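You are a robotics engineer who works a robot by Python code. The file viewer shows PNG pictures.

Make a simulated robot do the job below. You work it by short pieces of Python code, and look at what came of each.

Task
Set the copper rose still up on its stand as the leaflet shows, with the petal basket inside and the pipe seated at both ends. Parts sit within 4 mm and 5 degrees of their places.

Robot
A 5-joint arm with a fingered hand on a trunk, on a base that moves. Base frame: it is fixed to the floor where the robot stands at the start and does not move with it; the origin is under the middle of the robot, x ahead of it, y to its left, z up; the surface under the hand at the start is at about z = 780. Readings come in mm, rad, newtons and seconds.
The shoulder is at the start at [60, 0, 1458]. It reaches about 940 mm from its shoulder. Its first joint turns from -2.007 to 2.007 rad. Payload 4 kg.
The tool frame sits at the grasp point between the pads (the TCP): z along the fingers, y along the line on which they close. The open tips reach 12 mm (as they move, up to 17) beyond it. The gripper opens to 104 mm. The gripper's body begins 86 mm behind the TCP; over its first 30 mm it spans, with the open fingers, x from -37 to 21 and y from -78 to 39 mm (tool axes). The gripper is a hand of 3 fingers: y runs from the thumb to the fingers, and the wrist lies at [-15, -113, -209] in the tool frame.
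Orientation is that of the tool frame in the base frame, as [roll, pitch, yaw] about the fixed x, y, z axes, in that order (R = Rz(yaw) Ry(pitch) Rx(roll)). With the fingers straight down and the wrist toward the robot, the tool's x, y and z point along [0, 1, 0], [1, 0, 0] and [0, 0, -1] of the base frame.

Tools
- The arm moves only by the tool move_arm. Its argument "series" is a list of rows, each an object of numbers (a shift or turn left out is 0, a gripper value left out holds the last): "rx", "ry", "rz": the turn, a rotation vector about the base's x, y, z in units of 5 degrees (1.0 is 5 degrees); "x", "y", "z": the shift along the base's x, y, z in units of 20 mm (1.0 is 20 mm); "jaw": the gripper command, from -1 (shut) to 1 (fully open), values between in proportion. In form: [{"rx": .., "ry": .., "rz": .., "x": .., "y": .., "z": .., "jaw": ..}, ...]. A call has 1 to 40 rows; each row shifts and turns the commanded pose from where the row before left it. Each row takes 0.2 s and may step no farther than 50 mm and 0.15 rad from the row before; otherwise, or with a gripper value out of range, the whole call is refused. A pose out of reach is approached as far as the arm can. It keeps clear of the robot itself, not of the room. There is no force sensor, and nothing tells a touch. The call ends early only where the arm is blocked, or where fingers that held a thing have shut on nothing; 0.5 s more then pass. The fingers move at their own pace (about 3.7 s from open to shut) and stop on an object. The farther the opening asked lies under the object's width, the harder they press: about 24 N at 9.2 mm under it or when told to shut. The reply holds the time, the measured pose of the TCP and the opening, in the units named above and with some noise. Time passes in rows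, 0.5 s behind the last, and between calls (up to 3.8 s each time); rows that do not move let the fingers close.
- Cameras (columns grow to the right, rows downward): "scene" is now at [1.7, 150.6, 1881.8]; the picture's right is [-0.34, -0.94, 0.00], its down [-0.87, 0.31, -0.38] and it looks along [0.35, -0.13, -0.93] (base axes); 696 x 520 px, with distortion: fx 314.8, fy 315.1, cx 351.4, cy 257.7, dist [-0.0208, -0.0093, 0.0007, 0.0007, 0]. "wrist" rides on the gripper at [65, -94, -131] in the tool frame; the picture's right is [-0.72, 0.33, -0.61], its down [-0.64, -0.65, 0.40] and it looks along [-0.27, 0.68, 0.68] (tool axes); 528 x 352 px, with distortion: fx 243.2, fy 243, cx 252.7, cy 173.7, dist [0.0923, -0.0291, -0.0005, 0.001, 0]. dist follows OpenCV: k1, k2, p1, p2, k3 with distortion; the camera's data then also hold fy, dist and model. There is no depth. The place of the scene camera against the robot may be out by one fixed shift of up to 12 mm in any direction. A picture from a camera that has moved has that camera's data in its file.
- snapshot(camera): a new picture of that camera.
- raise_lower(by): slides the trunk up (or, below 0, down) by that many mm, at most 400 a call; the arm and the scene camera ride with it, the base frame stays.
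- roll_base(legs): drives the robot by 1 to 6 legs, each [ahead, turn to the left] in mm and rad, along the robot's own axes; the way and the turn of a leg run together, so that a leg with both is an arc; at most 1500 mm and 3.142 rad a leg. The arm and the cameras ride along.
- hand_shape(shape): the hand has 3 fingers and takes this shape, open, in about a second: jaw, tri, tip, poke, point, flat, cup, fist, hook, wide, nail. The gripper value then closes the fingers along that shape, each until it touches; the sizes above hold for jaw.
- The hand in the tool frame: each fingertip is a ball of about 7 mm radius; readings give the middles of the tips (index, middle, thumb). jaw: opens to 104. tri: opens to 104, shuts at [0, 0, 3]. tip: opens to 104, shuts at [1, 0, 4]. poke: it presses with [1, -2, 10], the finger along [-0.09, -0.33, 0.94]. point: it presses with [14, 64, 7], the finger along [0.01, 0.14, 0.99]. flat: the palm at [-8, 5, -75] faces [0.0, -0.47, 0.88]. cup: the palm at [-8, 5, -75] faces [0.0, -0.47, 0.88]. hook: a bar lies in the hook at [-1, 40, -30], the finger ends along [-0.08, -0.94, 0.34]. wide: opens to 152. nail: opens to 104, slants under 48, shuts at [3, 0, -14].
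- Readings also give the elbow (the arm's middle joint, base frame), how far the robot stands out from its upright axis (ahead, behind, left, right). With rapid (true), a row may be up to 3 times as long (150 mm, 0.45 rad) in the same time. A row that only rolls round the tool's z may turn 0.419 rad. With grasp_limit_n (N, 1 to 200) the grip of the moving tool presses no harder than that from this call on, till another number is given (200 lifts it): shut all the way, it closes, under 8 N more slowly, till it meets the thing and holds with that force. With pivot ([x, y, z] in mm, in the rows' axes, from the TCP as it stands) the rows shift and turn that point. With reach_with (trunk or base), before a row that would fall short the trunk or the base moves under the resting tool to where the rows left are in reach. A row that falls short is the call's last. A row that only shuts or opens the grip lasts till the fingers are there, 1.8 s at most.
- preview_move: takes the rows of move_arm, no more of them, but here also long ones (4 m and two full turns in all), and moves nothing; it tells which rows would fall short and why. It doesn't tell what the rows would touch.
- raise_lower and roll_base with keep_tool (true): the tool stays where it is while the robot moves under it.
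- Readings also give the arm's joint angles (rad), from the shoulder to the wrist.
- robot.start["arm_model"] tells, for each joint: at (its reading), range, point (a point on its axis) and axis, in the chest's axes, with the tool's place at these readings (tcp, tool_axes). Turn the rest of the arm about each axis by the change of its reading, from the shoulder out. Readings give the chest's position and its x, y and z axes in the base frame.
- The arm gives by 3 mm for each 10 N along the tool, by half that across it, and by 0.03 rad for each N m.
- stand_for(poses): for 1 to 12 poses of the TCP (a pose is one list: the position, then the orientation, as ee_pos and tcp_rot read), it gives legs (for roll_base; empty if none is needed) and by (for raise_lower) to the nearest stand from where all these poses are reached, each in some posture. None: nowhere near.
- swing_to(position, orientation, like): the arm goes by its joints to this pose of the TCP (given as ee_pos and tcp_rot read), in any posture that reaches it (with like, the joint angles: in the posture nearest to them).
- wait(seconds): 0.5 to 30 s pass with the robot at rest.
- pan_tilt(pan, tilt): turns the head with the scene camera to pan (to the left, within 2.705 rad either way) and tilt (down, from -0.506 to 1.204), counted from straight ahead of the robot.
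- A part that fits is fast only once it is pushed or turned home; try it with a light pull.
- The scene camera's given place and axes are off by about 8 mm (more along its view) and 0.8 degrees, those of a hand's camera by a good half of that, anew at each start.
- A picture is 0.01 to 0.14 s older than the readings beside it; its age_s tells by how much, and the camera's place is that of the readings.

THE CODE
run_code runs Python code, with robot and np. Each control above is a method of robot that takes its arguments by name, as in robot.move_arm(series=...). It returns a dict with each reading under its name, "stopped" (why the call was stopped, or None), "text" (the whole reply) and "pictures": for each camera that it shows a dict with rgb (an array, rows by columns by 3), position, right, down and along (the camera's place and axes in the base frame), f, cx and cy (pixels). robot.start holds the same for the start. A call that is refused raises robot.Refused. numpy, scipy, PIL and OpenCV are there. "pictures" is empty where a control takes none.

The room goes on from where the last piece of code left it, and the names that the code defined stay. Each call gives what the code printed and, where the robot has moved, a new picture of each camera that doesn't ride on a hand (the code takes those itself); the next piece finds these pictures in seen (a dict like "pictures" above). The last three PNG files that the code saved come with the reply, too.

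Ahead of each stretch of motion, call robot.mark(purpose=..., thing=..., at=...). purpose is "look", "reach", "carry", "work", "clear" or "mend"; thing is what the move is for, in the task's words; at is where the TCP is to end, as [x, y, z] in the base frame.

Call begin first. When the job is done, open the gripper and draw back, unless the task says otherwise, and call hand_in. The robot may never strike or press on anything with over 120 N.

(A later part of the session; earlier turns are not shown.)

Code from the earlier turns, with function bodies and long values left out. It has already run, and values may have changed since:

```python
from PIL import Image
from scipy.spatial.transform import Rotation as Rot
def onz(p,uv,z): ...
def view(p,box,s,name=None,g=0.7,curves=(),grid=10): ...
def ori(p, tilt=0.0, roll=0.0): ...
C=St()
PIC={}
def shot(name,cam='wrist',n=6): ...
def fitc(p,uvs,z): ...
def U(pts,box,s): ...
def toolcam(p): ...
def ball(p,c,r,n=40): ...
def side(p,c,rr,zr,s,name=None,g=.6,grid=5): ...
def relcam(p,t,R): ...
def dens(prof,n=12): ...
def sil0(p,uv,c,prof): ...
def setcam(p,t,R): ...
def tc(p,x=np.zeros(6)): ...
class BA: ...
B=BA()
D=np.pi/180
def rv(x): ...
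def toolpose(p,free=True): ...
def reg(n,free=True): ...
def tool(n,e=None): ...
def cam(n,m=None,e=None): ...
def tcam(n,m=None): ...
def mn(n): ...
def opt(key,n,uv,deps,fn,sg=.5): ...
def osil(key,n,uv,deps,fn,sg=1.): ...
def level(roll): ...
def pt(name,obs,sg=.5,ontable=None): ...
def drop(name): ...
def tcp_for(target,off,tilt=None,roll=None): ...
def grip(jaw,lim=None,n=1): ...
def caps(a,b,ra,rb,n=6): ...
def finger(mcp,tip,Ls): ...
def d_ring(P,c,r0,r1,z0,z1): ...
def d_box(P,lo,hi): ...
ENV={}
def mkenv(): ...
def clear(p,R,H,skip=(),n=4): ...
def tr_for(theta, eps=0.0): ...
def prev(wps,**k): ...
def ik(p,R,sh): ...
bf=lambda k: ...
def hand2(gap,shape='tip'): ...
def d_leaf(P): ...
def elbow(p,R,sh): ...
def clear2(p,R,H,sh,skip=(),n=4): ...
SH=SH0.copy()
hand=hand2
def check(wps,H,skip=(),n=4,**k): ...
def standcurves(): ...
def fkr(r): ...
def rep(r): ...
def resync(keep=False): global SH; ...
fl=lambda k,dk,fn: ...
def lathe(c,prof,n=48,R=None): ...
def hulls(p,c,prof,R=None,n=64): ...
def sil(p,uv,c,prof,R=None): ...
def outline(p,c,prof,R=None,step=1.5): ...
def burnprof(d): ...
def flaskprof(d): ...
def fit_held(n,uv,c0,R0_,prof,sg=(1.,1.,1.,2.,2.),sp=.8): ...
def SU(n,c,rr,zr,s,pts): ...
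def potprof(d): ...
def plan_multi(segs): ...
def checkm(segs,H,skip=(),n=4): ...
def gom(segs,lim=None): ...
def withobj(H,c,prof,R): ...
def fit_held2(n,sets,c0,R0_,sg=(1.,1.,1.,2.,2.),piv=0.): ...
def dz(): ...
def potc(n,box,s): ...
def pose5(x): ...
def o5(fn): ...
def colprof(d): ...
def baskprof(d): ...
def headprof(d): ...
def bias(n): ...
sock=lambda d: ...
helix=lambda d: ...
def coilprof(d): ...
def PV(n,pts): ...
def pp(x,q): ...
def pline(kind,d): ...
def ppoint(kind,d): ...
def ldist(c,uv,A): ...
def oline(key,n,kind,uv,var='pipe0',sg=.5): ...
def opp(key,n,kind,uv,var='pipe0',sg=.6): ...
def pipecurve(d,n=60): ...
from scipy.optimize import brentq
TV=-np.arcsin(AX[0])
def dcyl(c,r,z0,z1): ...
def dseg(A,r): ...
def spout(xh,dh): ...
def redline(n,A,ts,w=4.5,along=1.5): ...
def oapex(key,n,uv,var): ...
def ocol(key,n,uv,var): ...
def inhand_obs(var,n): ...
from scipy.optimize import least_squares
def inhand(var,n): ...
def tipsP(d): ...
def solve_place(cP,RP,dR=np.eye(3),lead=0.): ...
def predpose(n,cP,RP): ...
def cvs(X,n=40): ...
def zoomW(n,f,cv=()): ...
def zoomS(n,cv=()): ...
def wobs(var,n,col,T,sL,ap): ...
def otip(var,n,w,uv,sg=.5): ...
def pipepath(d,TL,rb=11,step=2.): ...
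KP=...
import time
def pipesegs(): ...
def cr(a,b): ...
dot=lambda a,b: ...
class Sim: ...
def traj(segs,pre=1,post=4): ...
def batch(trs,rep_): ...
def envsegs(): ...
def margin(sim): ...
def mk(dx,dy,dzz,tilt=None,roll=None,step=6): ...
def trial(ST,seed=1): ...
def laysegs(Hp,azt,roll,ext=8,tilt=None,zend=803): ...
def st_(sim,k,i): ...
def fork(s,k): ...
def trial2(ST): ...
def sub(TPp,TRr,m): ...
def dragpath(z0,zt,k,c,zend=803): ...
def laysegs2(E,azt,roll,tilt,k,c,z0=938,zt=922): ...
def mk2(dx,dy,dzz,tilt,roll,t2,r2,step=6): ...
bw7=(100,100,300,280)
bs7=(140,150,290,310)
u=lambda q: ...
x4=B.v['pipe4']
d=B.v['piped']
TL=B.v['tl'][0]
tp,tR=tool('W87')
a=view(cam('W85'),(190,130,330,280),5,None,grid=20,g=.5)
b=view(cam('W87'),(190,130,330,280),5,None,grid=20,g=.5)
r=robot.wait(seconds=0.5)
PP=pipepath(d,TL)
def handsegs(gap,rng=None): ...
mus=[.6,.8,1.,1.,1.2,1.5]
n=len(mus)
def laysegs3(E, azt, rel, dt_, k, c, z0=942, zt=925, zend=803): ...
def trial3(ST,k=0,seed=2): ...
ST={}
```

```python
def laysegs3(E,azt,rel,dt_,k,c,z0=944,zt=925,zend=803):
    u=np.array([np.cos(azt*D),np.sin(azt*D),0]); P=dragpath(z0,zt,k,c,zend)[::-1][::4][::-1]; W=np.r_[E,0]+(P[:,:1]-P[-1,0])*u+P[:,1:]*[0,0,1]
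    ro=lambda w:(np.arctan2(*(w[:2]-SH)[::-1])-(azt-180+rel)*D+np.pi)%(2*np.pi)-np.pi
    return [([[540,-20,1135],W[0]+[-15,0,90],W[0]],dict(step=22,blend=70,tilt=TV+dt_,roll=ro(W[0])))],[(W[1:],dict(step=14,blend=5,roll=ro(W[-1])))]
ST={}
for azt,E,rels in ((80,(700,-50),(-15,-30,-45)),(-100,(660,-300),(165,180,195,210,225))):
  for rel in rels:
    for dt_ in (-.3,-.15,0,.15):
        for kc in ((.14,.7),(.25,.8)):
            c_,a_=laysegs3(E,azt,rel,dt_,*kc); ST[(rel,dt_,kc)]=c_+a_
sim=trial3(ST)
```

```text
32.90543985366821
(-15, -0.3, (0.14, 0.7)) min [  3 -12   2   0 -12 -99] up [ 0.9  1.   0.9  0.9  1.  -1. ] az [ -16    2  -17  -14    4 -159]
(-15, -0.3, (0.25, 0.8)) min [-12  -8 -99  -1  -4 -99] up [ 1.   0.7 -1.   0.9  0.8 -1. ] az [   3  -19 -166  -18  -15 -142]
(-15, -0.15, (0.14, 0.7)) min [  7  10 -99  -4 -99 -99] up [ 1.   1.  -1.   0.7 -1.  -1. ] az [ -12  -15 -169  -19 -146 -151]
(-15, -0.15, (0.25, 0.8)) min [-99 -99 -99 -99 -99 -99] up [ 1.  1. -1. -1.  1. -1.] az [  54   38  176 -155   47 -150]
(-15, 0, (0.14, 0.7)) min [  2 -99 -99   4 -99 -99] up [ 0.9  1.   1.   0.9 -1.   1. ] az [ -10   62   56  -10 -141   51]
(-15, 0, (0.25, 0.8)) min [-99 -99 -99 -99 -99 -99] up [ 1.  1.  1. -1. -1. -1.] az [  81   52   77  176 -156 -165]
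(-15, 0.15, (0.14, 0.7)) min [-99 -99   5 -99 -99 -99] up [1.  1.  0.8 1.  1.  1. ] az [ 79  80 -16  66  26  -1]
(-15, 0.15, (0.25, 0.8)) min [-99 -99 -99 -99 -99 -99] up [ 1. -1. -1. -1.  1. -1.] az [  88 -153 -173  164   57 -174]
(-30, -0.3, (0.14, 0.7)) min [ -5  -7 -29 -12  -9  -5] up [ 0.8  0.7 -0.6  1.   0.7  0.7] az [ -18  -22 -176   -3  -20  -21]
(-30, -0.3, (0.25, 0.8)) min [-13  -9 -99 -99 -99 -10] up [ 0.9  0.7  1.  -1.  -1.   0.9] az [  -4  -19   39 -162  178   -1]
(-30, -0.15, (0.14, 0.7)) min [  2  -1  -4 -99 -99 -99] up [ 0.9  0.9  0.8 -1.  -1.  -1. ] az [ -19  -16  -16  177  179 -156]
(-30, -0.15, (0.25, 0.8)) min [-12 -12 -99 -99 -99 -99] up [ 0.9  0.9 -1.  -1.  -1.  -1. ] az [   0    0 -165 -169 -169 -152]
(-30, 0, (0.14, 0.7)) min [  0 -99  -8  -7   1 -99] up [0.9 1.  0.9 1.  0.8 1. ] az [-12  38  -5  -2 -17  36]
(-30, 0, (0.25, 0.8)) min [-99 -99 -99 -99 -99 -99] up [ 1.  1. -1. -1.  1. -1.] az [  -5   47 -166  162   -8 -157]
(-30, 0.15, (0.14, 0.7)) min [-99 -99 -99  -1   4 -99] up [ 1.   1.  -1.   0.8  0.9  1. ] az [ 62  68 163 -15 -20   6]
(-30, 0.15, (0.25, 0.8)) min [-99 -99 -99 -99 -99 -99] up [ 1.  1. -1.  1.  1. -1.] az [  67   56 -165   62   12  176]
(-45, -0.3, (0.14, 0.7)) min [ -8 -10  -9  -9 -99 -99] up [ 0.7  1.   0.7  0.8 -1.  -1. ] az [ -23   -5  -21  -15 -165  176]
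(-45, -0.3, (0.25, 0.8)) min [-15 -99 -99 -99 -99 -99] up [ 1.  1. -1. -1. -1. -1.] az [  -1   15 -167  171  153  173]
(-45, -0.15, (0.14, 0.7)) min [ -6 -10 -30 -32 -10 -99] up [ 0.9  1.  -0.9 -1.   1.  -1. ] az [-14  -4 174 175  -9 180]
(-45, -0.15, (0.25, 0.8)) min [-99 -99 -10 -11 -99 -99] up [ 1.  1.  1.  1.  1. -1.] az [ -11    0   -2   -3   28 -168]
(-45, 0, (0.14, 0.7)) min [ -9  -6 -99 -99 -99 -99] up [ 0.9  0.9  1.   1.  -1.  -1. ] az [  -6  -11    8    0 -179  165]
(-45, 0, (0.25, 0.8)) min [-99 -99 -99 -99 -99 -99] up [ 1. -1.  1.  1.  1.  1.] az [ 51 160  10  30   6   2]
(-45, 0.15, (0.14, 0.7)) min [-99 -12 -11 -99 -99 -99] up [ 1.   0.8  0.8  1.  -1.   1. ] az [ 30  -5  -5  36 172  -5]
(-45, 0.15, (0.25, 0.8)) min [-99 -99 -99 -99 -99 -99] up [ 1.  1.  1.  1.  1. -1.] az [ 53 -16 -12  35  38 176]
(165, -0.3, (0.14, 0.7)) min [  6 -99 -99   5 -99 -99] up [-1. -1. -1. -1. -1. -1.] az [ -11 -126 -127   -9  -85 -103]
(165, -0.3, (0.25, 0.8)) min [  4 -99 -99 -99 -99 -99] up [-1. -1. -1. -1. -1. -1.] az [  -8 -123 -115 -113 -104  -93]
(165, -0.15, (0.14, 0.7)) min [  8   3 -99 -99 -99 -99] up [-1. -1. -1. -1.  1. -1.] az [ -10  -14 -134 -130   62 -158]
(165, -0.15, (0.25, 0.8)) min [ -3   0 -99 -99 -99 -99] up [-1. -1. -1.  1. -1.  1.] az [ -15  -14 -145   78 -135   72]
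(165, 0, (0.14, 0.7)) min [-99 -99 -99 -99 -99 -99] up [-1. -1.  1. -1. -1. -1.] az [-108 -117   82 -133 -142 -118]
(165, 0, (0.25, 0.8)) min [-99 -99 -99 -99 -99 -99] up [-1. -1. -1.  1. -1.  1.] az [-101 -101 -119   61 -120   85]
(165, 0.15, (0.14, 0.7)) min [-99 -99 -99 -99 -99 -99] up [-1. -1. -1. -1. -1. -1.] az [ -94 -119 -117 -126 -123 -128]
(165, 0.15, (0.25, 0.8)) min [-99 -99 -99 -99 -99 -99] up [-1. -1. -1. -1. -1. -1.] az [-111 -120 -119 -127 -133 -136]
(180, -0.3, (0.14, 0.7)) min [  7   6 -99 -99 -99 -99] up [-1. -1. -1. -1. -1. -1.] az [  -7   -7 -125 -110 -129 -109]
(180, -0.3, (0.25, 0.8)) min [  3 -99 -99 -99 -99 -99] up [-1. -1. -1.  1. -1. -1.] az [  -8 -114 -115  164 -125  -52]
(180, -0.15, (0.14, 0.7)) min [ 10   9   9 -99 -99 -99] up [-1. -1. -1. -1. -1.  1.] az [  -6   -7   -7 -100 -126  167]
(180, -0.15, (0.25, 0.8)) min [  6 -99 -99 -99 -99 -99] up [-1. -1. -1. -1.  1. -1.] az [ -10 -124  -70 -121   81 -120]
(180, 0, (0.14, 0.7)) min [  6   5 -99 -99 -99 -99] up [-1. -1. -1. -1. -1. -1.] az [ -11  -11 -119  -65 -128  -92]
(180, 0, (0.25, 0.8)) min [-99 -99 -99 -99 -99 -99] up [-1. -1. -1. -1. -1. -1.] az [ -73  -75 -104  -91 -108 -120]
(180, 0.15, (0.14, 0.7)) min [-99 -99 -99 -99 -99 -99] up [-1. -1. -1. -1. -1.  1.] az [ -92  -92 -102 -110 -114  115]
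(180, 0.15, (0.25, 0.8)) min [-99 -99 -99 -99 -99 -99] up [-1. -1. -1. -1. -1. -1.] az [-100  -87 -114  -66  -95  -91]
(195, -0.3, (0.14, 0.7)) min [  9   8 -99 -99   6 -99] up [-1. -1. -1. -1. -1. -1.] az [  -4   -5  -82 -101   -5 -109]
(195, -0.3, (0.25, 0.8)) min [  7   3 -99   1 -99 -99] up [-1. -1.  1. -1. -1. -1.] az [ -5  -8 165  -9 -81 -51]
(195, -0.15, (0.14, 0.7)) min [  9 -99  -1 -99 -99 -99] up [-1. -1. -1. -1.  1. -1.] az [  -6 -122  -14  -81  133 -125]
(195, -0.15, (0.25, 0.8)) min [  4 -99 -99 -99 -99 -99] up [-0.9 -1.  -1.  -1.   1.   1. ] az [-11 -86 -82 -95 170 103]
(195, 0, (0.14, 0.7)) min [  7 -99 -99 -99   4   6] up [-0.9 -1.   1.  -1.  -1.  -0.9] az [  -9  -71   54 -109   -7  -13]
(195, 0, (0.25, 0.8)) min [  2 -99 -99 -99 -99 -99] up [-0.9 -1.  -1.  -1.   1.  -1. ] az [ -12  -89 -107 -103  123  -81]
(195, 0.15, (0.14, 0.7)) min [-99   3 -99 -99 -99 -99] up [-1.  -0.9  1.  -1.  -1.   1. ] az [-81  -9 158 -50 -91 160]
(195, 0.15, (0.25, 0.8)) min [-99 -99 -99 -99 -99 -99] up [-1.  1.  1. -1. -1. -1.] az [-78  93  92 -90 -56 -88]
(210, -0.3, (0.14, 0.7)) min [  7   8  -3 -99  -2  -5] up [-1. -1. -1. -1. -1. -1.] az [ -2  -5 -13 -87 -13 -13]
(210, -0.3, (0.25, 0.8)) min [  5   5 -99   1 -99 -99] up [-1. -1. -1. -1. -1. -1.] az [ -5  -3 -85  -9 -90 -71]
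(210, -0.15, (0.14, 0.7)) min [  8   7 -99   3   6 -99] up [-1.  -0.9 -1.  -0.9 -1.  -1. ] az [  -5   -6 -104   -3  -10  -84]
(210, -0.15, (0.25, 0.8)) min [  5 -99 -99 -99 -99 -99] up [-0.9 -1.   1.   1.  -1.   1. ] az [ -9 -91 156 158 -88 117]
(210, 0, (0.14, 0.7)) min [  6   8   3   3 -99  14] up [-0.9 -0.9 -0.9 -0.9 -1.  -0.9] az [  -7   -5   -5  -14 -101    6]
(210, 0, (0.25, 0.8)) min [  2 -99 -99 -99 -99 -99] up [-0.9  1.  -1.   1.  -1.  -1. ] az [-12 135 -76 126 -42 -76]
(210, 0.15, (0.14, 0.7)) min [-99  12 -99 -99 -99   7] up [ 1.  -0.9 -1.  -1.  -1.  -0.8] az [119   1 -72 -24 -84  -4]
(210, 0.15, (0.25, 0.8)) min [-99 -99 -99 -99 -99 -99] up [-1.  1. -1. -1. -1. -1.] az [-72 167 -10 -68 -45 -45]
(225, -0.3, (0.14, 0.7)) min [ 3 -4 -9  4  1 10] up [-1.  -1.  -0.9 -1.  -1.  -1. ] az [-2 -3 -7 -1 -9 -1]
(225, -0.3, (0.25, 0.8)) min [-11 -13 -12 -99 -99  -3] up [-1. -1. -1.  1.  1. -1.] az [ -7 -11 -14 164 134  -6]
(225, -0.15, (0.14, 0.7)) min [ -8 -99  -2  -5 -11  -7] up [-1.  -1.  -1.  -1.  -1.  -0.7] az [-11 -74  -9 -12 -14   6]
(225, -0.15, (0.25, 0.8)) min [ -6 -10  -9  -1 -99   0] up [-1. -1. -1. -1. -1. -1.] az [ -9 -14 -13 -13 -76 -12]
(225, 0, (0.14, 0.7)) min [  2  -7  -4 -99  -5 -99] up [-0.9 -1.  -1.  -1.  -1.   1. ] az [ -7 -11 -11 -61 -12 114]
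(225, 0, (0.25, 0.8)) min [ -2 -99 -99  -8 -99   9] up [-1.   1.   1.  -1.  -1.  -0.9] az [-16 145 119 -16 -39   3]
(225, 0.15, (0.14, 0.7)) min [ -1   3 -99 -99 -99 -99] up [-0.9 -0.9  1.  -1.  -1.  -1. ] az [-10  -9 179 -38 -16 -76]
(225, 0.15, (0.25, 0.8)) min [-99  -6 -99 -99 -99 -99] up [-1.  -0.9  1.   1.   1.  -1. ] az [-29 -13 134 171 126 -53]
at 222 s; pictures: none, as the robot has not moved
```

```python
def laysegs4(E,azt,rel0,rel1,dt0,dt1,k,c,step,z0=944,zt=925,zend=803):
    u=np.array([np.cos(azt*D),np.sin(azt*D),0]); P=dragpath(z0,zt,k,c,zend)[::-1][::4][::-1]; W=np.r_[E,0]+(P[:,:1]-P[-1,0])*u+P[:,1:]*[0,0,1]
    ro=lambda w,rel:(np.arctan2(*(w[:2]-SH)[::-1])-(azt-180+rel)*D+np.pi)%(2*np.pi)-np.pi
    i=np.argmax(W[:,2]<900)
    return [([[540,-60,1135],W[0]+[-15,10,90],W[0]],dict(step=22,blend=70,tilt=TV+dt0,roll=ro(W[0],rel0))),(W[0]+[0,0,.01],dict(step=.004))],[(W[1:i+1],dict(step=step,blend=5,roll=ro(W[i],rel0),ease=False)),(W[i+1:],dict(step=16,blend=5,tilt=TV+dt1,roll=ro(W[-1],rel1),ease=False))]
def trial4(ST,ks=(0,3),seed=2):
    out={k:'' for k in ST}; t0=time.time()
    for kk in ks:
        s=Sim(x4,mus*len(ST),seed,jit=.7,gap=kk); s.E=[a[:0] for a in s.E]; s.run(*batch([traj(v_,pre=3,post=2) for v_ in ST.values()],n),dt=.004)
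        az=np.degrees(np.arctan2(-s.R[:,1,2],-s.R[:,0,2])); M=margin(s)[25:].min(0)
        for i,k in enumerate(ST): s_=slice(i*n,i*n+n); out[k]+=f"  {M[s_].round().astype(int)} ok {(M[s_]>-25).sum()}"
    print(time.time()-t0)
    for k in ST: print(k,out[k])
ST={}
for rel0 in (10,-10,-30):
    for dt0 in (-.3,-.05):
        for k_,step in ((.14,28),(.14,45),(.25,30),(.25,45)):
            c_,a_=laysegs4((700,-50),80,rel0,10,dt0,-.1,k_,.7,step); ST[(rel0,dt0,k_,step)]=c_+a_
for rel0 in (190,215):
    for dt0 in (-.2,):
        for k_,step in ((.14,28),(.14,45),(.25,30),(.25,45)):
            c_,a_=laysegs4((660,-300),-100,rel0,190,dt0,-.1,k_,.7,step); ST[(rel0,dt0,k_,step)]=c_+a_
trial4(ST)
```

```text
29.907272577285767
(10, -0.3, 0.14, 28)   [-11 -12   2 -99 -13 -40] ok 4  [ -8 -99 -99 -38 -99 -99] ok 1
(10, -0.3, 0.14, 45)   [-12  -1 -99   0  13 -99] ok 4  [ -9  -1 -99  -1 -99 -42] ok 3
(10, -0.3, 0.25, 30)   [-99 -99 -99 -38 -99 -99] ok 0  [-99 -99 -99 -16 -99 -37] ok 1
(10, -0.3, 0.25, 45)   [-11 -64 -99 -38 -99 -35] ok 1  [-99   6 -99 -40  -1   5] ok 3
(10, -0.05, 0.14, 28)   [-99 -99 -99 -99 -99 -99] ok 0  [-99 -99 -99 -99 -99 -99] ok 0
(10, -0.05, 0.14, 45)   [-99 -99 -99 -99 -99 -99] ok 0  [-99 -99 -99 -99   1 -99] ok 1
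(10, -0.05, 0.25, 30)   [-99 -99 -99 -99   1 -99] ok 1  [-99 -99 -99 -99 -99 -99] ok 0
(10, -0.05, 0.25, 45)   [-99 -99 -99 -99  13  11] ok 2  [-99 -99 -99 -99 -99 -99] ok 0
(-10, -0.3, 0.14, 28)   [  1 -10 -12  11   9   2] ok 6  [-99  -1  -3 -99   5 -99] ok 3
(-10, -0.3, 0.14, 45)   [-99 -12   3 -12  10   2] ok 5  [-99   1   4   3 -99   7] ok 4
(-10, -0.3, 0.25, 30)   [-99 -99 -99 -99 -99 -99] ok 0  [-11  -7  -5  -2 -10 -99] ok 5
(-10, -0.3, 0.25, 45)   [-11 -12 -99 -99 -99 -99] ok 2  [-40   8   5 -11   8   8] ok 5
(-10, -0.05, 0.14, 28)   [-99 -99   4 -99 -99 -99] ok 1  [  5 -99   7 -99 -99 -99] ok 2
(-10, -0.05, 0.14, 45)   [ -5   7 -99 -99 -99 -99] ok 2  [ -3   9   8 -99   5 -12] ok 5
(-10, -0.05, 0.25, 30)   [-99 -99 -99 -99   3 -99] ok 1  [-99 -99 -99 -99 -99 -99] ok 0
(-10, -0.05, 0.25, 45)   [-99 -99 -99 -99   2 -99] ok 1  [-99 -99 -99 -99 -99 -99] ok 0
(-30, -0.3, 0.14, 28)   [  6   4   8 -12 -99 -99] ok 4  [  4   7   3   4 -99   9] ok 5
(-30, -0.3, 0.14, 45)   [ -2  -1 -10  -4   0 -99] ok 5  [3 5 4 5 5 4] ok 6
(-30, -0.3, 0.25, 30)   [-17 -11  -5  -8  -4 -10] ok 6  [-99 -99   1   2   1 -99] ok 3
(-30, -0.3, 0.25, 45)   [-99  -1   6 -12 -99 -99] ok 3  [-99 -10   1 -12   0 -99] ok 4
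(-30, -0.05, 0.14, 28)   [  2   1 -99 -99 -99   9] ok 3  [ -3   4   6 -99 -99 -99] ok 3
(-30, -0.05, 0.14, 45)   [  3 -99   6   4 -99  -4] ok 4  [-99 -99   8   7   2 -99] ok 3
(-30, -0.05, 0.25, 30)   [-99 -99 -99 -99 -99 -99] ok 0  [-99  -4 -99 -99 -99   3] ok 2
(-30, -0.05, 0.25, 45)   [-99 -99 -99 -99 -99 -99] ok 0  [-99 -99 -99 -99 -99 -99] ok 0
(190, -0.2, 0.14, 28)   [ 10  12 -99  10   5 -99] ok 4  [ 9  8  1 10 10 10] ok 6
(190, -0.2, 0.14, 45)   [  7   6   1   6   4 -99] ok 5  [ 7  5  6  6 10  8] ok 6
(190, -0.2, 0.25, 30)   [  6 -99 -99 -99 -99 -99] ok 1  [  6   7   8   9 -99 -99] ok 4
(190, -0.2, 0.25, 45)   [  5 -99 -99   2 -99  13] ok 3  [ 6  9  9  4 10 -1] ok 6
(215, -0.2, 0.14, 28)   [  8   6   5 -99   5   3] ok 5  [ 9  8  9 11 10 10] ok 6
(215, -0.2, 0.14, 45)   [ 7  9  9  8  5 11] ok 6  [7 8 8 8 9 8] ok 6
(215, -0.2, 0.25, 30)   [  5   4  -2   4 -99   4] ok 5  [5 6 5 4 5 7] ok 6
(215, -0.2, 0.25, 45)   [  6   3 -99 -99   6 -99] ok 3  [ 3  5 10  6  8 12] ok 6
at 222 s; pictures: none, as the robot has not moved
```

```python
ENV['leaf2']=lambda P:d_leaf(np.c_[P[:,0]-60,-418-P[:,1]+66,P[:,2]-8])
rof=lambda w,rel,azt=80:np.arctan2(*(np.array(w[:2])-SH)[::-1])-(azt-180+rel)*D
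HV=np.array([650,-300,972.]); print(rof(HV,-25))
CAR=[([[500,20,1148]],dict(step=14,tilt=TV-.5,roll=.85,ease=False)),([[590,-90,1120],[650,-245,1050],HV],dict(step=22,blend=70,tilt=TV-.3,roll=rof(HV,-25)))]
H=hand(0,'jaw'); H['wrist']=caps((-15,-52,-127),(-15,-113,-209),35,50)
checkm(CAR,H,n=6)
def laysegs5(S,azt,rel0,rel1,dt1,k,c,step,z0,zt,zend=803):
    u=np.array([np.cos(azt*D),np.sin(azt*D),0]); P=dragpath(z0,zt,k,c,zend); P=np.vstack([P[:1],P[::-1][:-3:4][::-1]]); W=np.r_[S,0]+P[:,:1]*u+P[:,1:]*[0,0,1]
    i=np.argmax(W[:,2]<900)
    return [(W[0],dict(step=9,roll=rof(W[0],rel0,azt))),(W[1:i+1],dict(step=step,blend=5,roll=rof(W[i],rel0,azt),ease=False)),(W[i+1:],dict(step=16,blend=5,tilt=TV+dt1,roll=rof(W[-1],rel1,azt),ease=False))]
LAY=laysegs5(HV[:2],80,-25,10,-.1,.14,.75,40,936,925); print(LAY[-1][0][-1]); checkm(CAR+LAY,H,n=8)
mus=[.3,.5,.8,1.,1.2,1.5]
s=Sim(x4,mus*2,1,jit=.7,gap=0); s.E=[a[:0] for a in s.E]; s.run(*batch([traj(CAR,pre=3,post=4)],12),dt=.004); M=margin(s); print(M.min(0).round(),M[-1].round(),s.pt('tipR').round())
```

```text
2.097163233867548
joints [0.49 1.   1.11] [1.06 1.58 1.75] rows 32
    (71.6, 'cam', 'wall', [646.0, -240.0, 1046.0])
    (80.2, 'cam', 'leaf2', [650.0, -300.0, 972.0])
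    (82.9, 'index', 'leaf2', [650.0, -300.0, 972.0])
    (83.4, 'palm', 'leaf2', [650.0, -300.0, 972.0])
    (90.9, 'thenar', 'leaf2', [650.0, -300.0, 972.0])
    (92.0, 'wrist', 'wall', [642.0, -227.0, 1056.0])
[694.19243125 -49.37226808 801.65367012]
joints [0.49 0.5  1.11] [1.62 1.58 1.75] rows 52
    (6.2, 'middle', 'table', [694.0, -49.0, 802.0])
    (6.6, 'index', 'table', [694.0, -49.0, 802.0])
    (16.2, 'thumb', 'table', [694.0, -49.0, 802.0])
    (45.8, 'middle', 'postL', [688.0, -82.0, 863.0])
    (51.5, 'cam', 'wall', [688.0, -82.0, 863.0])
    (56.6, 'palm', 'postL', [693.0, -54.0, 818.0])
    (56.7, 'palm', 'table', [694.0, -49.0, 802.0])
    (60.4, 'cam', 'leaf2', [650.0, -300.0, 936.0])
[10. 12. 11. 13. 13. 13. 10. 12. 12. 12. 12. 13.] [11. 14. 12. 14. 13. 13. 11. 13. 14. 12. 13. 13.] [[ 691. -326.  823.]
 [ 695. -347.  828.]
 [ 700. -343.  829.]
 [ 696. -350.  830.]
 [ 699. -339.  829.]
 [ 701. -361.  835.]
 [ 692. -329.  825.]
 [ 697. -345.  829.]
 [ 697. -342.  828.]
 [ 700. -340.  829.]
 [ 693. -339.  827.]
 [ 701. -360.  835.]]
at 222 s; pictures: none, as the robot has not moved
```

```python
CAR=[([[500,20,1148]],dict(step=14,tilt=TV-.25,roll=1.0,ease=False)),([[590,-90,1120],[650,-245,1050],HV],dict(step=22,blend=70,tilt=TV-.25,roll=rof(HV,-25)))]
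if checkm(CAR,H,n=3)>20:
    gom(CAR); print(C.last['fingertips'])
    shot('W89',n=4); reg('W89'); shot('S89','scene',6); reg('S89')
    c4,R4=inhand('pipe4','W87'); x5=predpose('W89',c4,R4)
    view(cam('W89'),(60,60,400,352),3.5,'a.png',grid=20,curves=[pp(x5,PP),[B.v[k] for k in ('ps1','ps2','posth')]])
```

```text
joints [0.47 1.18 1.08] [1.02 1.61 1.4 ] rows 32
    (83.9, 'cam', 'leaf2', [650.0, -300.0, 972.0])
    (84.4, 'index', 'leaf2', [650.0, -300.0, 972.0])
    (85.2, 'palm', 'leaf2', [650.0, -300.0, 972.0])
t 229.3 stop None cmd [ 650. -300.  972.] ee-cmd [ 1.4 -1.1 -1.6] fk-cmd [ 2.3  0.1 -1.6] gap 0.0 dR [0.08 0.33 0.19] q [0.152, 1.03, 0.0, 1.171, 0.0, 1.194, 2.096] chest [4.7, -251.7, 1242.1]
[[4.2, 4.1, 2.2], [-11.5, 3.5, 2.8], [-1.2, -2.5, 0.6]]
at 229 s; pictures: scene, a.png
```

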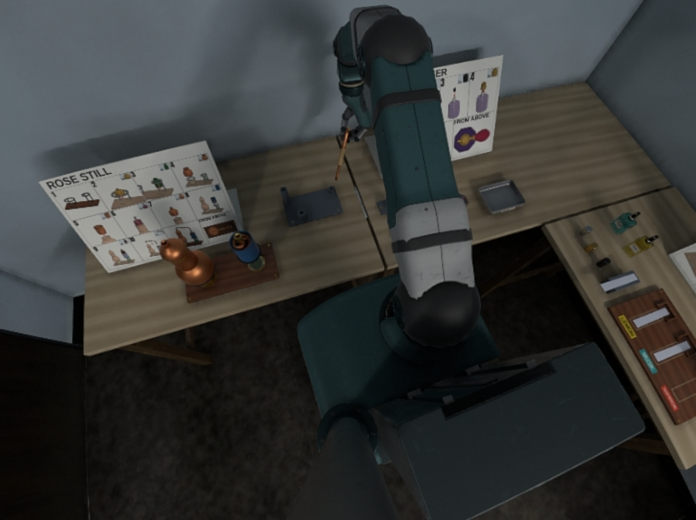

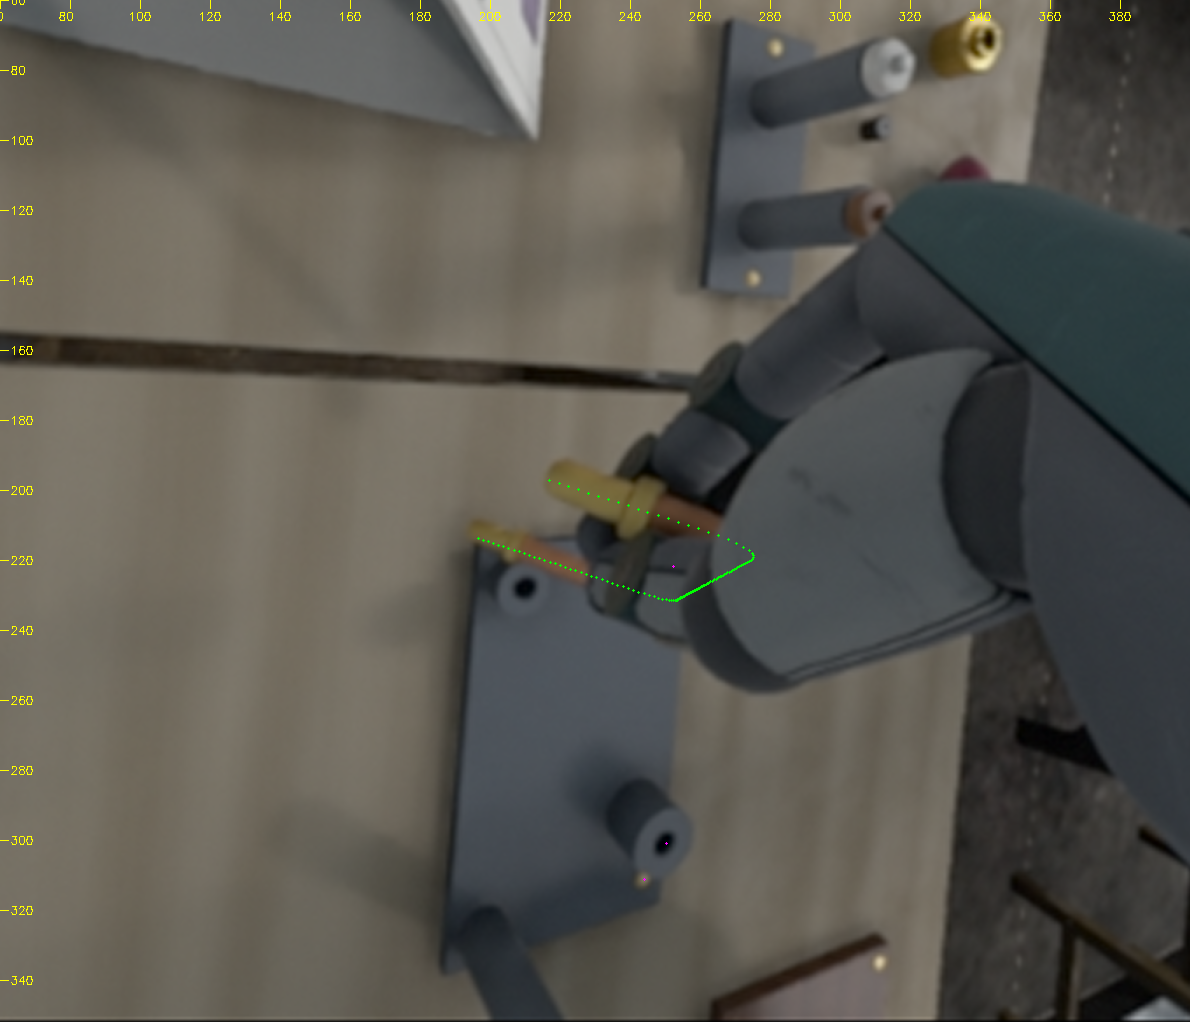

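```python
for k,q in dict(ps1=(643,879),posth=(666,843),sC=(880,962)).items(): pt(k,dict(W89=U([q],(60,60,400,352),3.5)[0]),.4)
B.solve(); c4,R4=inhand('pipe4','W87'); tp,tR=tool('W89'); bS=tp-C.p; print(bS)
pinP=np.array([0,0,12.]); pinT=c4+R4@pinP; print('pinch in tool',pinT)
def Rpipe(lam,phi):
    l=np.array([np.cos(lam),np.sin(lam),0]); h=np.array([-np.sin(lam),np.cos(lam),0]); y=h*np.sin(phi)+np.array([0,0,np.cos(phi)]); z=-l
    return np.c_[np.cross(y,z),y,z]
Pn=np.array([660,-215,900.])
s_=least_squares(lambda v:Rot.from_matrix(ori(Pn,v[0],v[1])@R4@Rpipe(v[2],30*D).T).as_rotvec(),[.2,.6,1.]); t_0,r_0,lam0=s_.x; print(s_.x,np.degrees(lam0))
Dp=-np.array([0,.987,.16]); Dx=(R4@Dp)[0]; bendP=np.array([0,-150,-12.])
def laypath(B0,B1,t1,r1,phi1=80,m=9):
    out=[]; p=Pn.copy(); lam=lam0
    for u in np.linspace(0,1,m):
        phi=(30+(phi1-30)*(1-(1-u)**1.3))*D; t=t_0+(t1-t_0)*u; ro=r_0+(r1-r_0)*u; Bc=np.r_[np.array(B0)*(1-u)+np.array(B1)*u,785.5]
        for _ in range(5):
            R=ori(p,t,ro); lam=brentq(lambda l:R[:,0]@Rpipe(l,phi)@Dp-Dx,lam-.7,lam+.7); p=Bc+Rpipe(lam,phi)@(pinP-bendP)-R@pinT
        out.append((p-bS,t,ro,lam,phi,Bc)); print(p.round(),round(t,2),round(ro,2),'legs az',round(lam/D),'lean',round(phi/D),'leg in tool',(R.T@-Rpipe(lam,phi)[:,2]).round(2),'D',(R.T@Rpipe(lam,phi)@Dp).round(2))
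    return out
LP=laypath((730,-235),(680,-212),TV+.05,1.68)
A0=[([HV+[8,35,2],LP[0][0]+[0,0,40]],dict(step=14,blend=30,tilt=t_0,roll=r_0)),(LP[0][0]+[0,0,6],dict(step=12))]
A1=[(q[0],dict(step=12,tilt=q[1],roll=q[2],ease=False)) for q in LP]
Ho=dict(H); Ho['obj']=np.c_[c4+PP@R4.T,np.full(len(PP),4.)]
checkm(A0,Ho,n=5); checkm(A0+A1,H,n=8)
# unpinched check from the touch-down state
q=LP[0]; Rq=Rpipe(q[3],q[4]); Xq=np.r_[q[5]-Rq@bendP+[0,0,1],np.degrees(Rot.from_matrix(Rq).as_rotvec())]; n0=len(plan_multi(A0+A1[:1])[0]); mus=[.5,.8,1.,1.,1.2,1.5]
s=Sim(Xq,mus*2,1,jit=.7,gap=0); s.E=[a[:0] for a in s.E]; s.run(*batch([[a[n0:] for a in traj(A0+A1,pre=0,post=2)]],12),dt=.004); M=margin(s); print(M.min(0).round(),(M>-25).sum(0),len(M),s.R[:,2,0].round(1),np.degrees(np.arctan2(-s.R[:,1,2],-s.R[:,0,2])).round())
```

```text
[ 1.66650064 -0.18347139 -1.03430788]
pinch in tool [  0.37684635   0.73757569 -20.26191077]
[0.26795826 0.7760682  0.99411761] 56.95874322003737
[ 660. -207.  898.] 0.27 0.78 legs az 58 lean 30 leg in tool [ 0.83 -0.02  0.56] D [-0.36  0.42  0.84]
[ 645. -177.  887.] 0.16 0.89 legs az 47 lean 38 leg in tool [0.82 0.14 0.55] D [-0.36  0.66  0.66]
[ 639. -145.  874.] 0.05 1.0 legs az 35 lean 46 leg in tool [0.83 0.3  0.48] D [-0.36  0.84  0.42]
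[ 643. -115.  860.] -0.06 1.12 legs az 24 lean 53 leg in tool [0.83 0.43 0.35] D [-0.36  0.92  0.17]
[654. -90. 845.] -0.16 1.23 legs az 13 lean 60 leg in tool [0.84 0.5  0.2 ] D [-0.36  0.93 -0.05]
[668. -72. 831.] -0.27 1.34 legs az 3 lean 66 leg in tool [0.85 0.52 0.06] D [-0.36  0.91 -0.22]
[684. -61. 817.] -0.38 1.45 legs az -6 lean 72 leg in tool [ 0.86  0.51 -0.07] D [-0.36  0.87 -0.34]
[699. -55. 805.] -0.49 1.57 legs az -15 lean 77 leg in tool [ 0.86  0.47 -0.18] D [-0.36  0.84 -0.41]
[712. -53. 796.] -0.6 1.68 legs az -22 lean 80 leg in tool [ 0.86  0.42 -0.27] D [-0.36  0.83 -0.44]
joints [ 0.8   1.23 -0.69] [1.   1.98 1.13] rows 22
    (8.5, 'obj', 'table', [659.0, -206.0, 905.0])
    (31.4, 'obj', 'postR', [651.0, -297.0, 972.0])
    (80.8, 'obj', 'wall', [659.0, -206.0, 939.0])
    (83.4, 'index', 'leaf2', [653.0, -288.0, 973.0])
    (84.0, 'palm', 'leaf2', [653.0, -288.0, 973.0])
joints [ 0.8   0.68 -0.7 ] [1.54 1.98 1.13] rows 44
    (-1.0, 'middle', 'table', [711.0, -53.0, 797.0])
    (2.6, 'index', 'table', [711.0, -53.0, 797.0])
    (11.5, 'thumb', 'postL', [647.0, -102.0, 853.0])
    (11.8, 'thumb', 'table', [711.0, -53.0, 797.0])
    (26.8, 'thenar', 'postL', [660.0, -81.0, 839.0])
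    (27.4, 'middle', 'postL', [650.0, -96.0, 850.0])
    (35.3, 'index', 'postL', [644.0, -108.0, 857.0])
    (49.6, 'palm', 'table', [711.0, -53.0, 797.0])
[17. 19. 18. 16. 21. 20. 19. 19. 13. 21. 15. 15.] [23 23 23 23 23 23 23 23 23 23 23 23] 23 [1.  1.  1.  1.  1.  1.  1.  1.  0.9 1.  0.9 1. ] [-3. -6. -5. -4. -8. -7. -5. -5. -7. -7. -9. -6.]
at 229 s; pictures: none, as the robot has not moved
```

```python
LP=laypath((765,-240),(690,-214),TV+.05,1.66,77.5)
A0=[([HV+[20,40,2],LP[0][0]+[0,0,40]],dict(step=14,blend=30,tilt=t_0,roll=r_0)),(LP[0][0]+[0,0,4],dict(step=12))]
A1=[(q[0],dict(step=12,tilt=q[1],roll=q[2],ease=False)) for q in LP]
a=checkm(A0,Ho,n=4); b=checkm(A0+A1,H,n=8)
if a>3 and b>3:
    robot.mark(purpose='mend',thing='pipe',at=LP[-1][0].tolist())
    gom(A0); shot('W90',n=3); reg('W90'); shot('S90','scene',6); reg('S90'); B.v['S90']=B.v['S87'].copy()
    x5=predpose('W90',c4,R4)
    view(cam('W90'),(60,60,400,352),3.5,'a.png',grid=20,curves=[pp(x5,PP),[B.v[k] for k in ('ps1','ps2','posth')]])
    view(cam('S90'),(240,100,380,230),7,'b.png',grid=20,curves=[pp(x5,PP[::3]),[B.v[k] for k in ('ps1','ps2','posth')]])
```

```text
[ 696. -211.  898.] 0.27 0.78 legs az 57 lean 30 leg in tool [ 0.83 -0.02  0.56] D [-0.36  0.42  0.84]
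[ 678. -182.  887.] 0.16 0.89 legs az 47 lean 38 leg in tool [0.82 0.14 0.55] D [-0.36  0.66  0.66]
[ 669. -150.  875.] 0.05 1.0 legs az 35 lean 45 leg in tool [0.83 0.3  0.48] D [-0.36  0.83  0.43]
[ 670. -120.  862.] -0.06 1.11 legs az 24 lean 52 leg in tool [0.83 0.42 0.35] D [-0.36  0.91  0.2 ]
[677. -96. 848.] -0.16 1.22 legs az 13 lean 58 leg in tool [0.84 0.5  0.21] D [-0.36  0.93 -0.02]
[687. -77. 835.] -0.27 1.33 legs az 3 lean 64 leg in tool [0.85 0.52 0.06] D [-0.36  0.92 -0.18]
[699. -65. 822.] -0.38 1.44 legs az -6 lean 70 leg in tool [ 0.86  0.5  -0.07] D [-0.36  0.88 -0.3 ]
[710. -58. 810.] -0.49 1.55 legs az -14 lean 74 leg in tool [ 0.87  0.47 -0.18] D [-0.36  0.86 -0.37]
[720. -56. 802.] -0.6 1.66 legs az -22 lean 78 leg in tool [ 0.86  0.43 -0.27] D [-0.36  0.85 -0.4 ]
joints [ 0.83  1.22 -0.6 ] [1.03 1.85 1.13] rows 22
    (6.5, 'obj', 'table', [694.0, -211.0, 903.0])
    (31.8, 'obj', 'postR', [652.0, -297.0, 972.0])
    (45.4, 'obj', 'wall', [694.0, -211.0, 939.0])
    (80.2, 'index', 'leaf2', [661.0, -277.0, 973.0])
joints [ 0.83  0.61 -0.61] [1.56 1.85 1.13] rows 45
    (5.4, 'middle', 'table', [719.0, -56.0, 803.0])
    (9.0, 'index', 'table', [719.0, -56.0, 803.0])
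    (18.2, 'thumb', 'table', [719.0, -56.0, 803.0])
    (35.0, 'thumb', 'postL', [673.0, -102.0, 853.0])
    (41.6, 'thenar', 'postL', [679.0, -89.0, 845.0])
    (51.3, 'middle', 'postL', [675.0, -95.0, 849.0])
    (56.1, 'palm', 'table', [719.0, -56.0, 803.0])
    (56.5, 'cam', 'wall', [719.0, -56.0, 803.0])
t 234.2 stop None cmd [ 693.9 -210.8  903.4] ee-cmd [ 1.6 -0.8 -2.4] fk-cmd [ 2.1 -0.3 -2.3] gap 0.0 dR [-0.01 -0.26 -0.15] q [0.023, 1.037, 0.0, 1.798, 0.0, -0.611, 0.775] chest [4.5, -251.7, 1242.1]
at 235 s; pictures: scene, a.png, b.png
```

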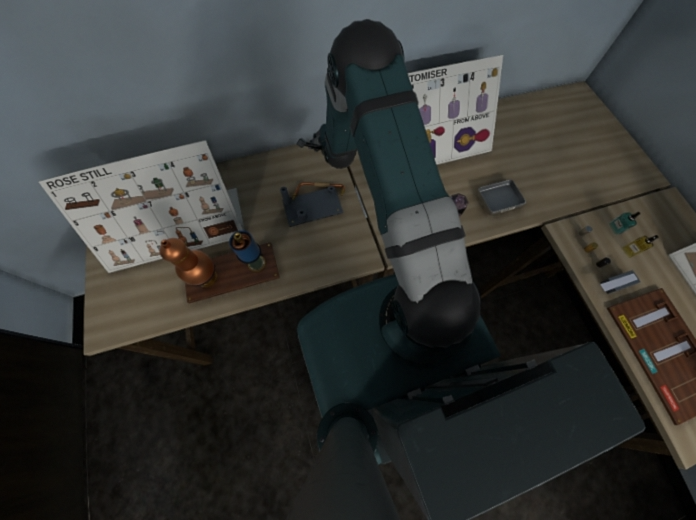

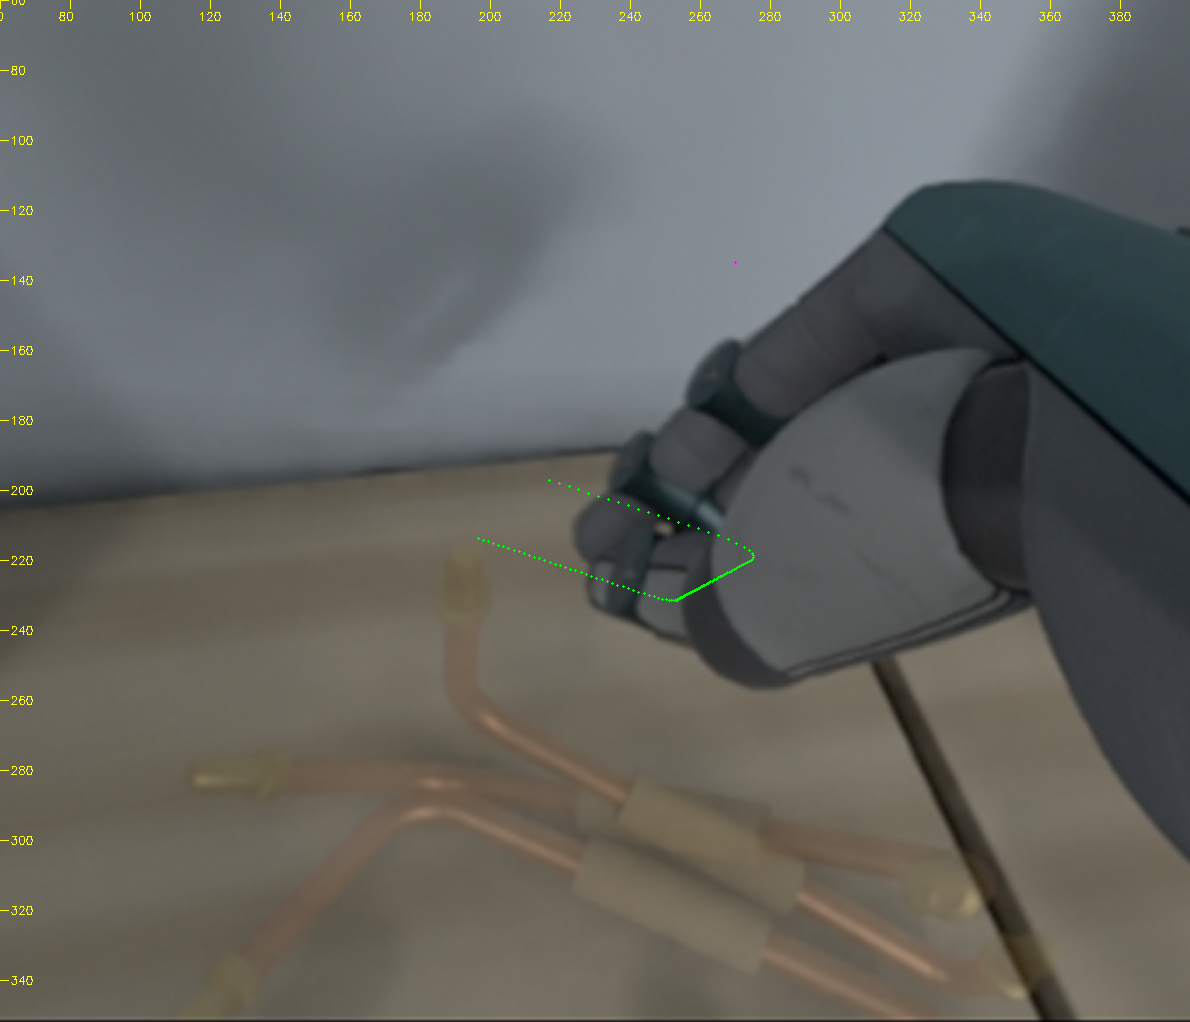

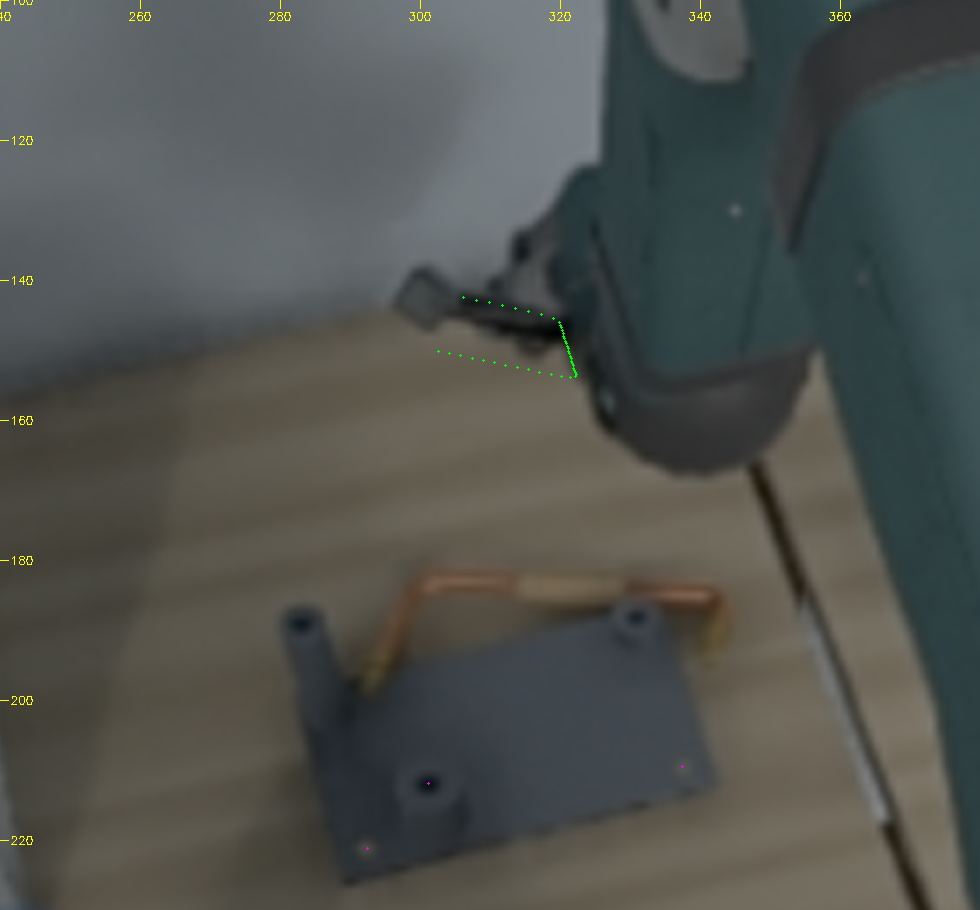

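```python
shot('S91','scene',10); reg('S91'); B.v['S91']=B.v['S87'].copy(); shot('W91',n=4); reg('W91')
bs9=(270,165,360,230)
view(cam('S91'),bs9,14,'b.png',grid=10)
view(cam('W91'),(0,0,528,352),2,'a.png',grid=20)
```

```text
at 235 s; pictures: b.png, a.png
```

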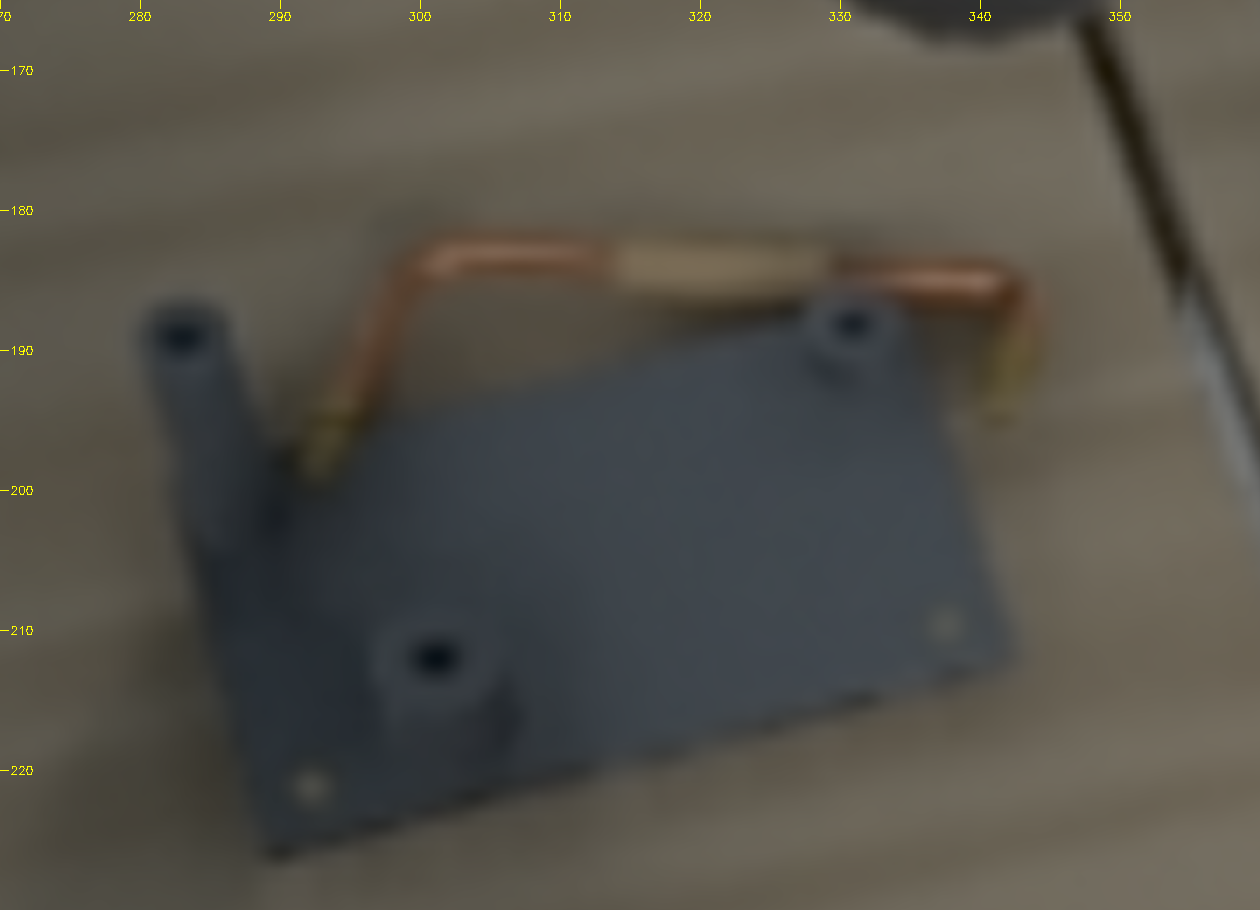

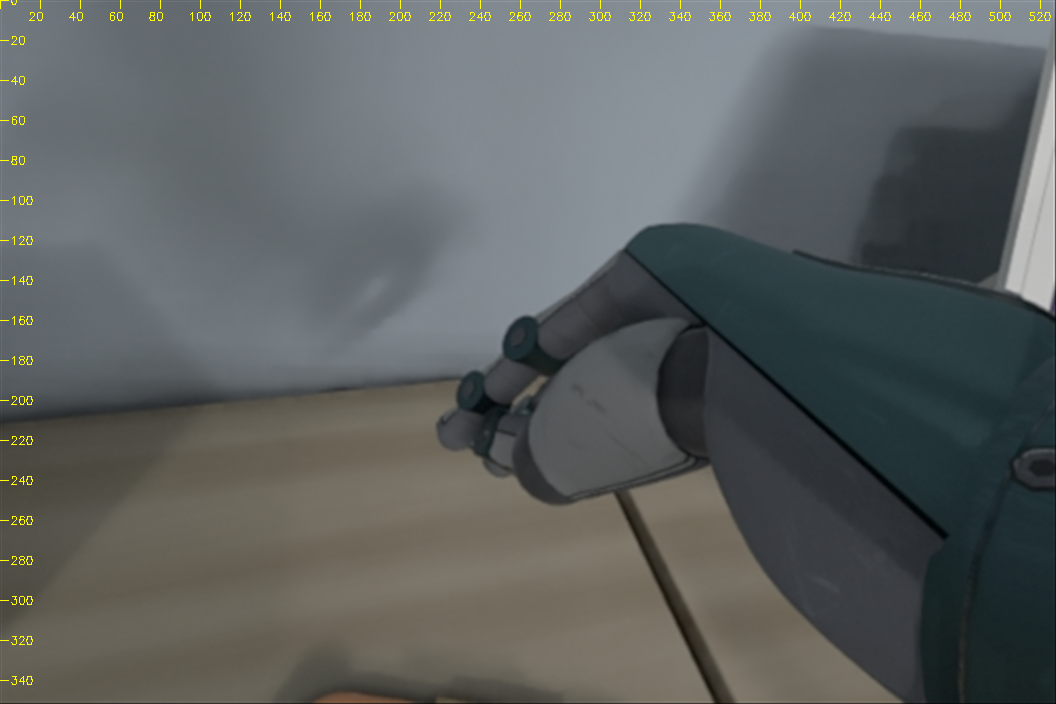

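```python
u=lambda q:U([q],bs9,14)[0]
for k,q in dict(ps1=(311,788),ps2=(946,625),posth=(436,658)).items(): pt(k,dict(S91=u(q)),.2)
def mkpose(c,R): return np.r_[c,np.degrees(Rot.from_matrix(R).as_rotvec())]
B.var('pipe5',mkpose([600,-272,786],Rpipe(155*D,90*D)))
otip('pipe5','S91','L',u((997,410))); otip('pipe5','S91','R',u((313,477))); opp('pipe5','S91','cR',u((338,423)),'pipe5'); opp('pipe5','S91','cL',u((1014,355)),'pipe5'); opp('pipe5','S91','sL',u((832,273)),'pipe5'); opp('pipe5','S91','sR',u((613,262)),'pipe5')
B.add(('pipe5','z'),['pipe5','piped'],lambda x,d:(pp(x,[ppoint('sL',d),ppoint('sR',d)])[:,2]-787.3)/.5)
B.solve()
for it in range(2):
    X=B.v['pipe5']; d=B.v['piped']
    oline('pipe5','S91','T',redline('S91',pp(X,pline('T',d)),[.06,.12,.78,.86,.93],3.5),'pipe5',.2); oline('pipe5','S91','R',redline('S91',pp(X,pline('R',d)),[.35,.75],3.5),'pipe5',.2); B.solve()
x5=B.v['pipe5']; d=B.v['piped']; print(x5.round(1),rv(x5[3:]).round(3))
for k,q in KP.items(): print(k,pp(x5,q).round(1))
PL=onz(cam('S91'),U([(268,862),(1022,660)],bs9,14),781); print(PL.round(1))
PL2=onz(cam('W89'),U([(476,540),(446,972),(661,900)],(60,60,400,352),3.5),788.6); print(PL2.round(1))
print(onz(cam('W78'),U([(505,45),(770,1100)],(70,135,270,320),6),788.6).round(1))
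view(cam('S91'),bs9,14,'b.png',grid=10,curves=[pp(x5,PP),PL2])
```

```text
[ 586.6 -273.1  791.2  118.   -31.4  101.5] [[ 0.135 -0.515  0.847]
 [-0.053 -0.857 -0.513]
 [ 0.989  0.025 -0.142]]
tipL [ 572.2 -264.3  793.6]
cL [ 586.6 -273.1  791.2]
bendL [ 607.5 -281.4  787.9]
sL [ 628.3 -239.4  787.3]
sR [ 646.9 -193.2  787.2]
bendR [ 661.3 -147.3  787.7]
cR [ 617.4 -116.4  795.3]
tipR [ 603.  -107.6  797.7]
cog [ 628.6 -199.8  789.3]
[[ 516.5  -71.7  781. ]
 [ 514.1 -251.6  781. ]]
[[ 619.2 -255.2  788.6]
 [ 619.8  -75.2  788.6]
 [ 516.1  -72.5  788.6]]
[[ 619.5  -73.9  788.6]
 [ 513.5 -249.7  788.6]]
at 235 s; pictures: b.png
```

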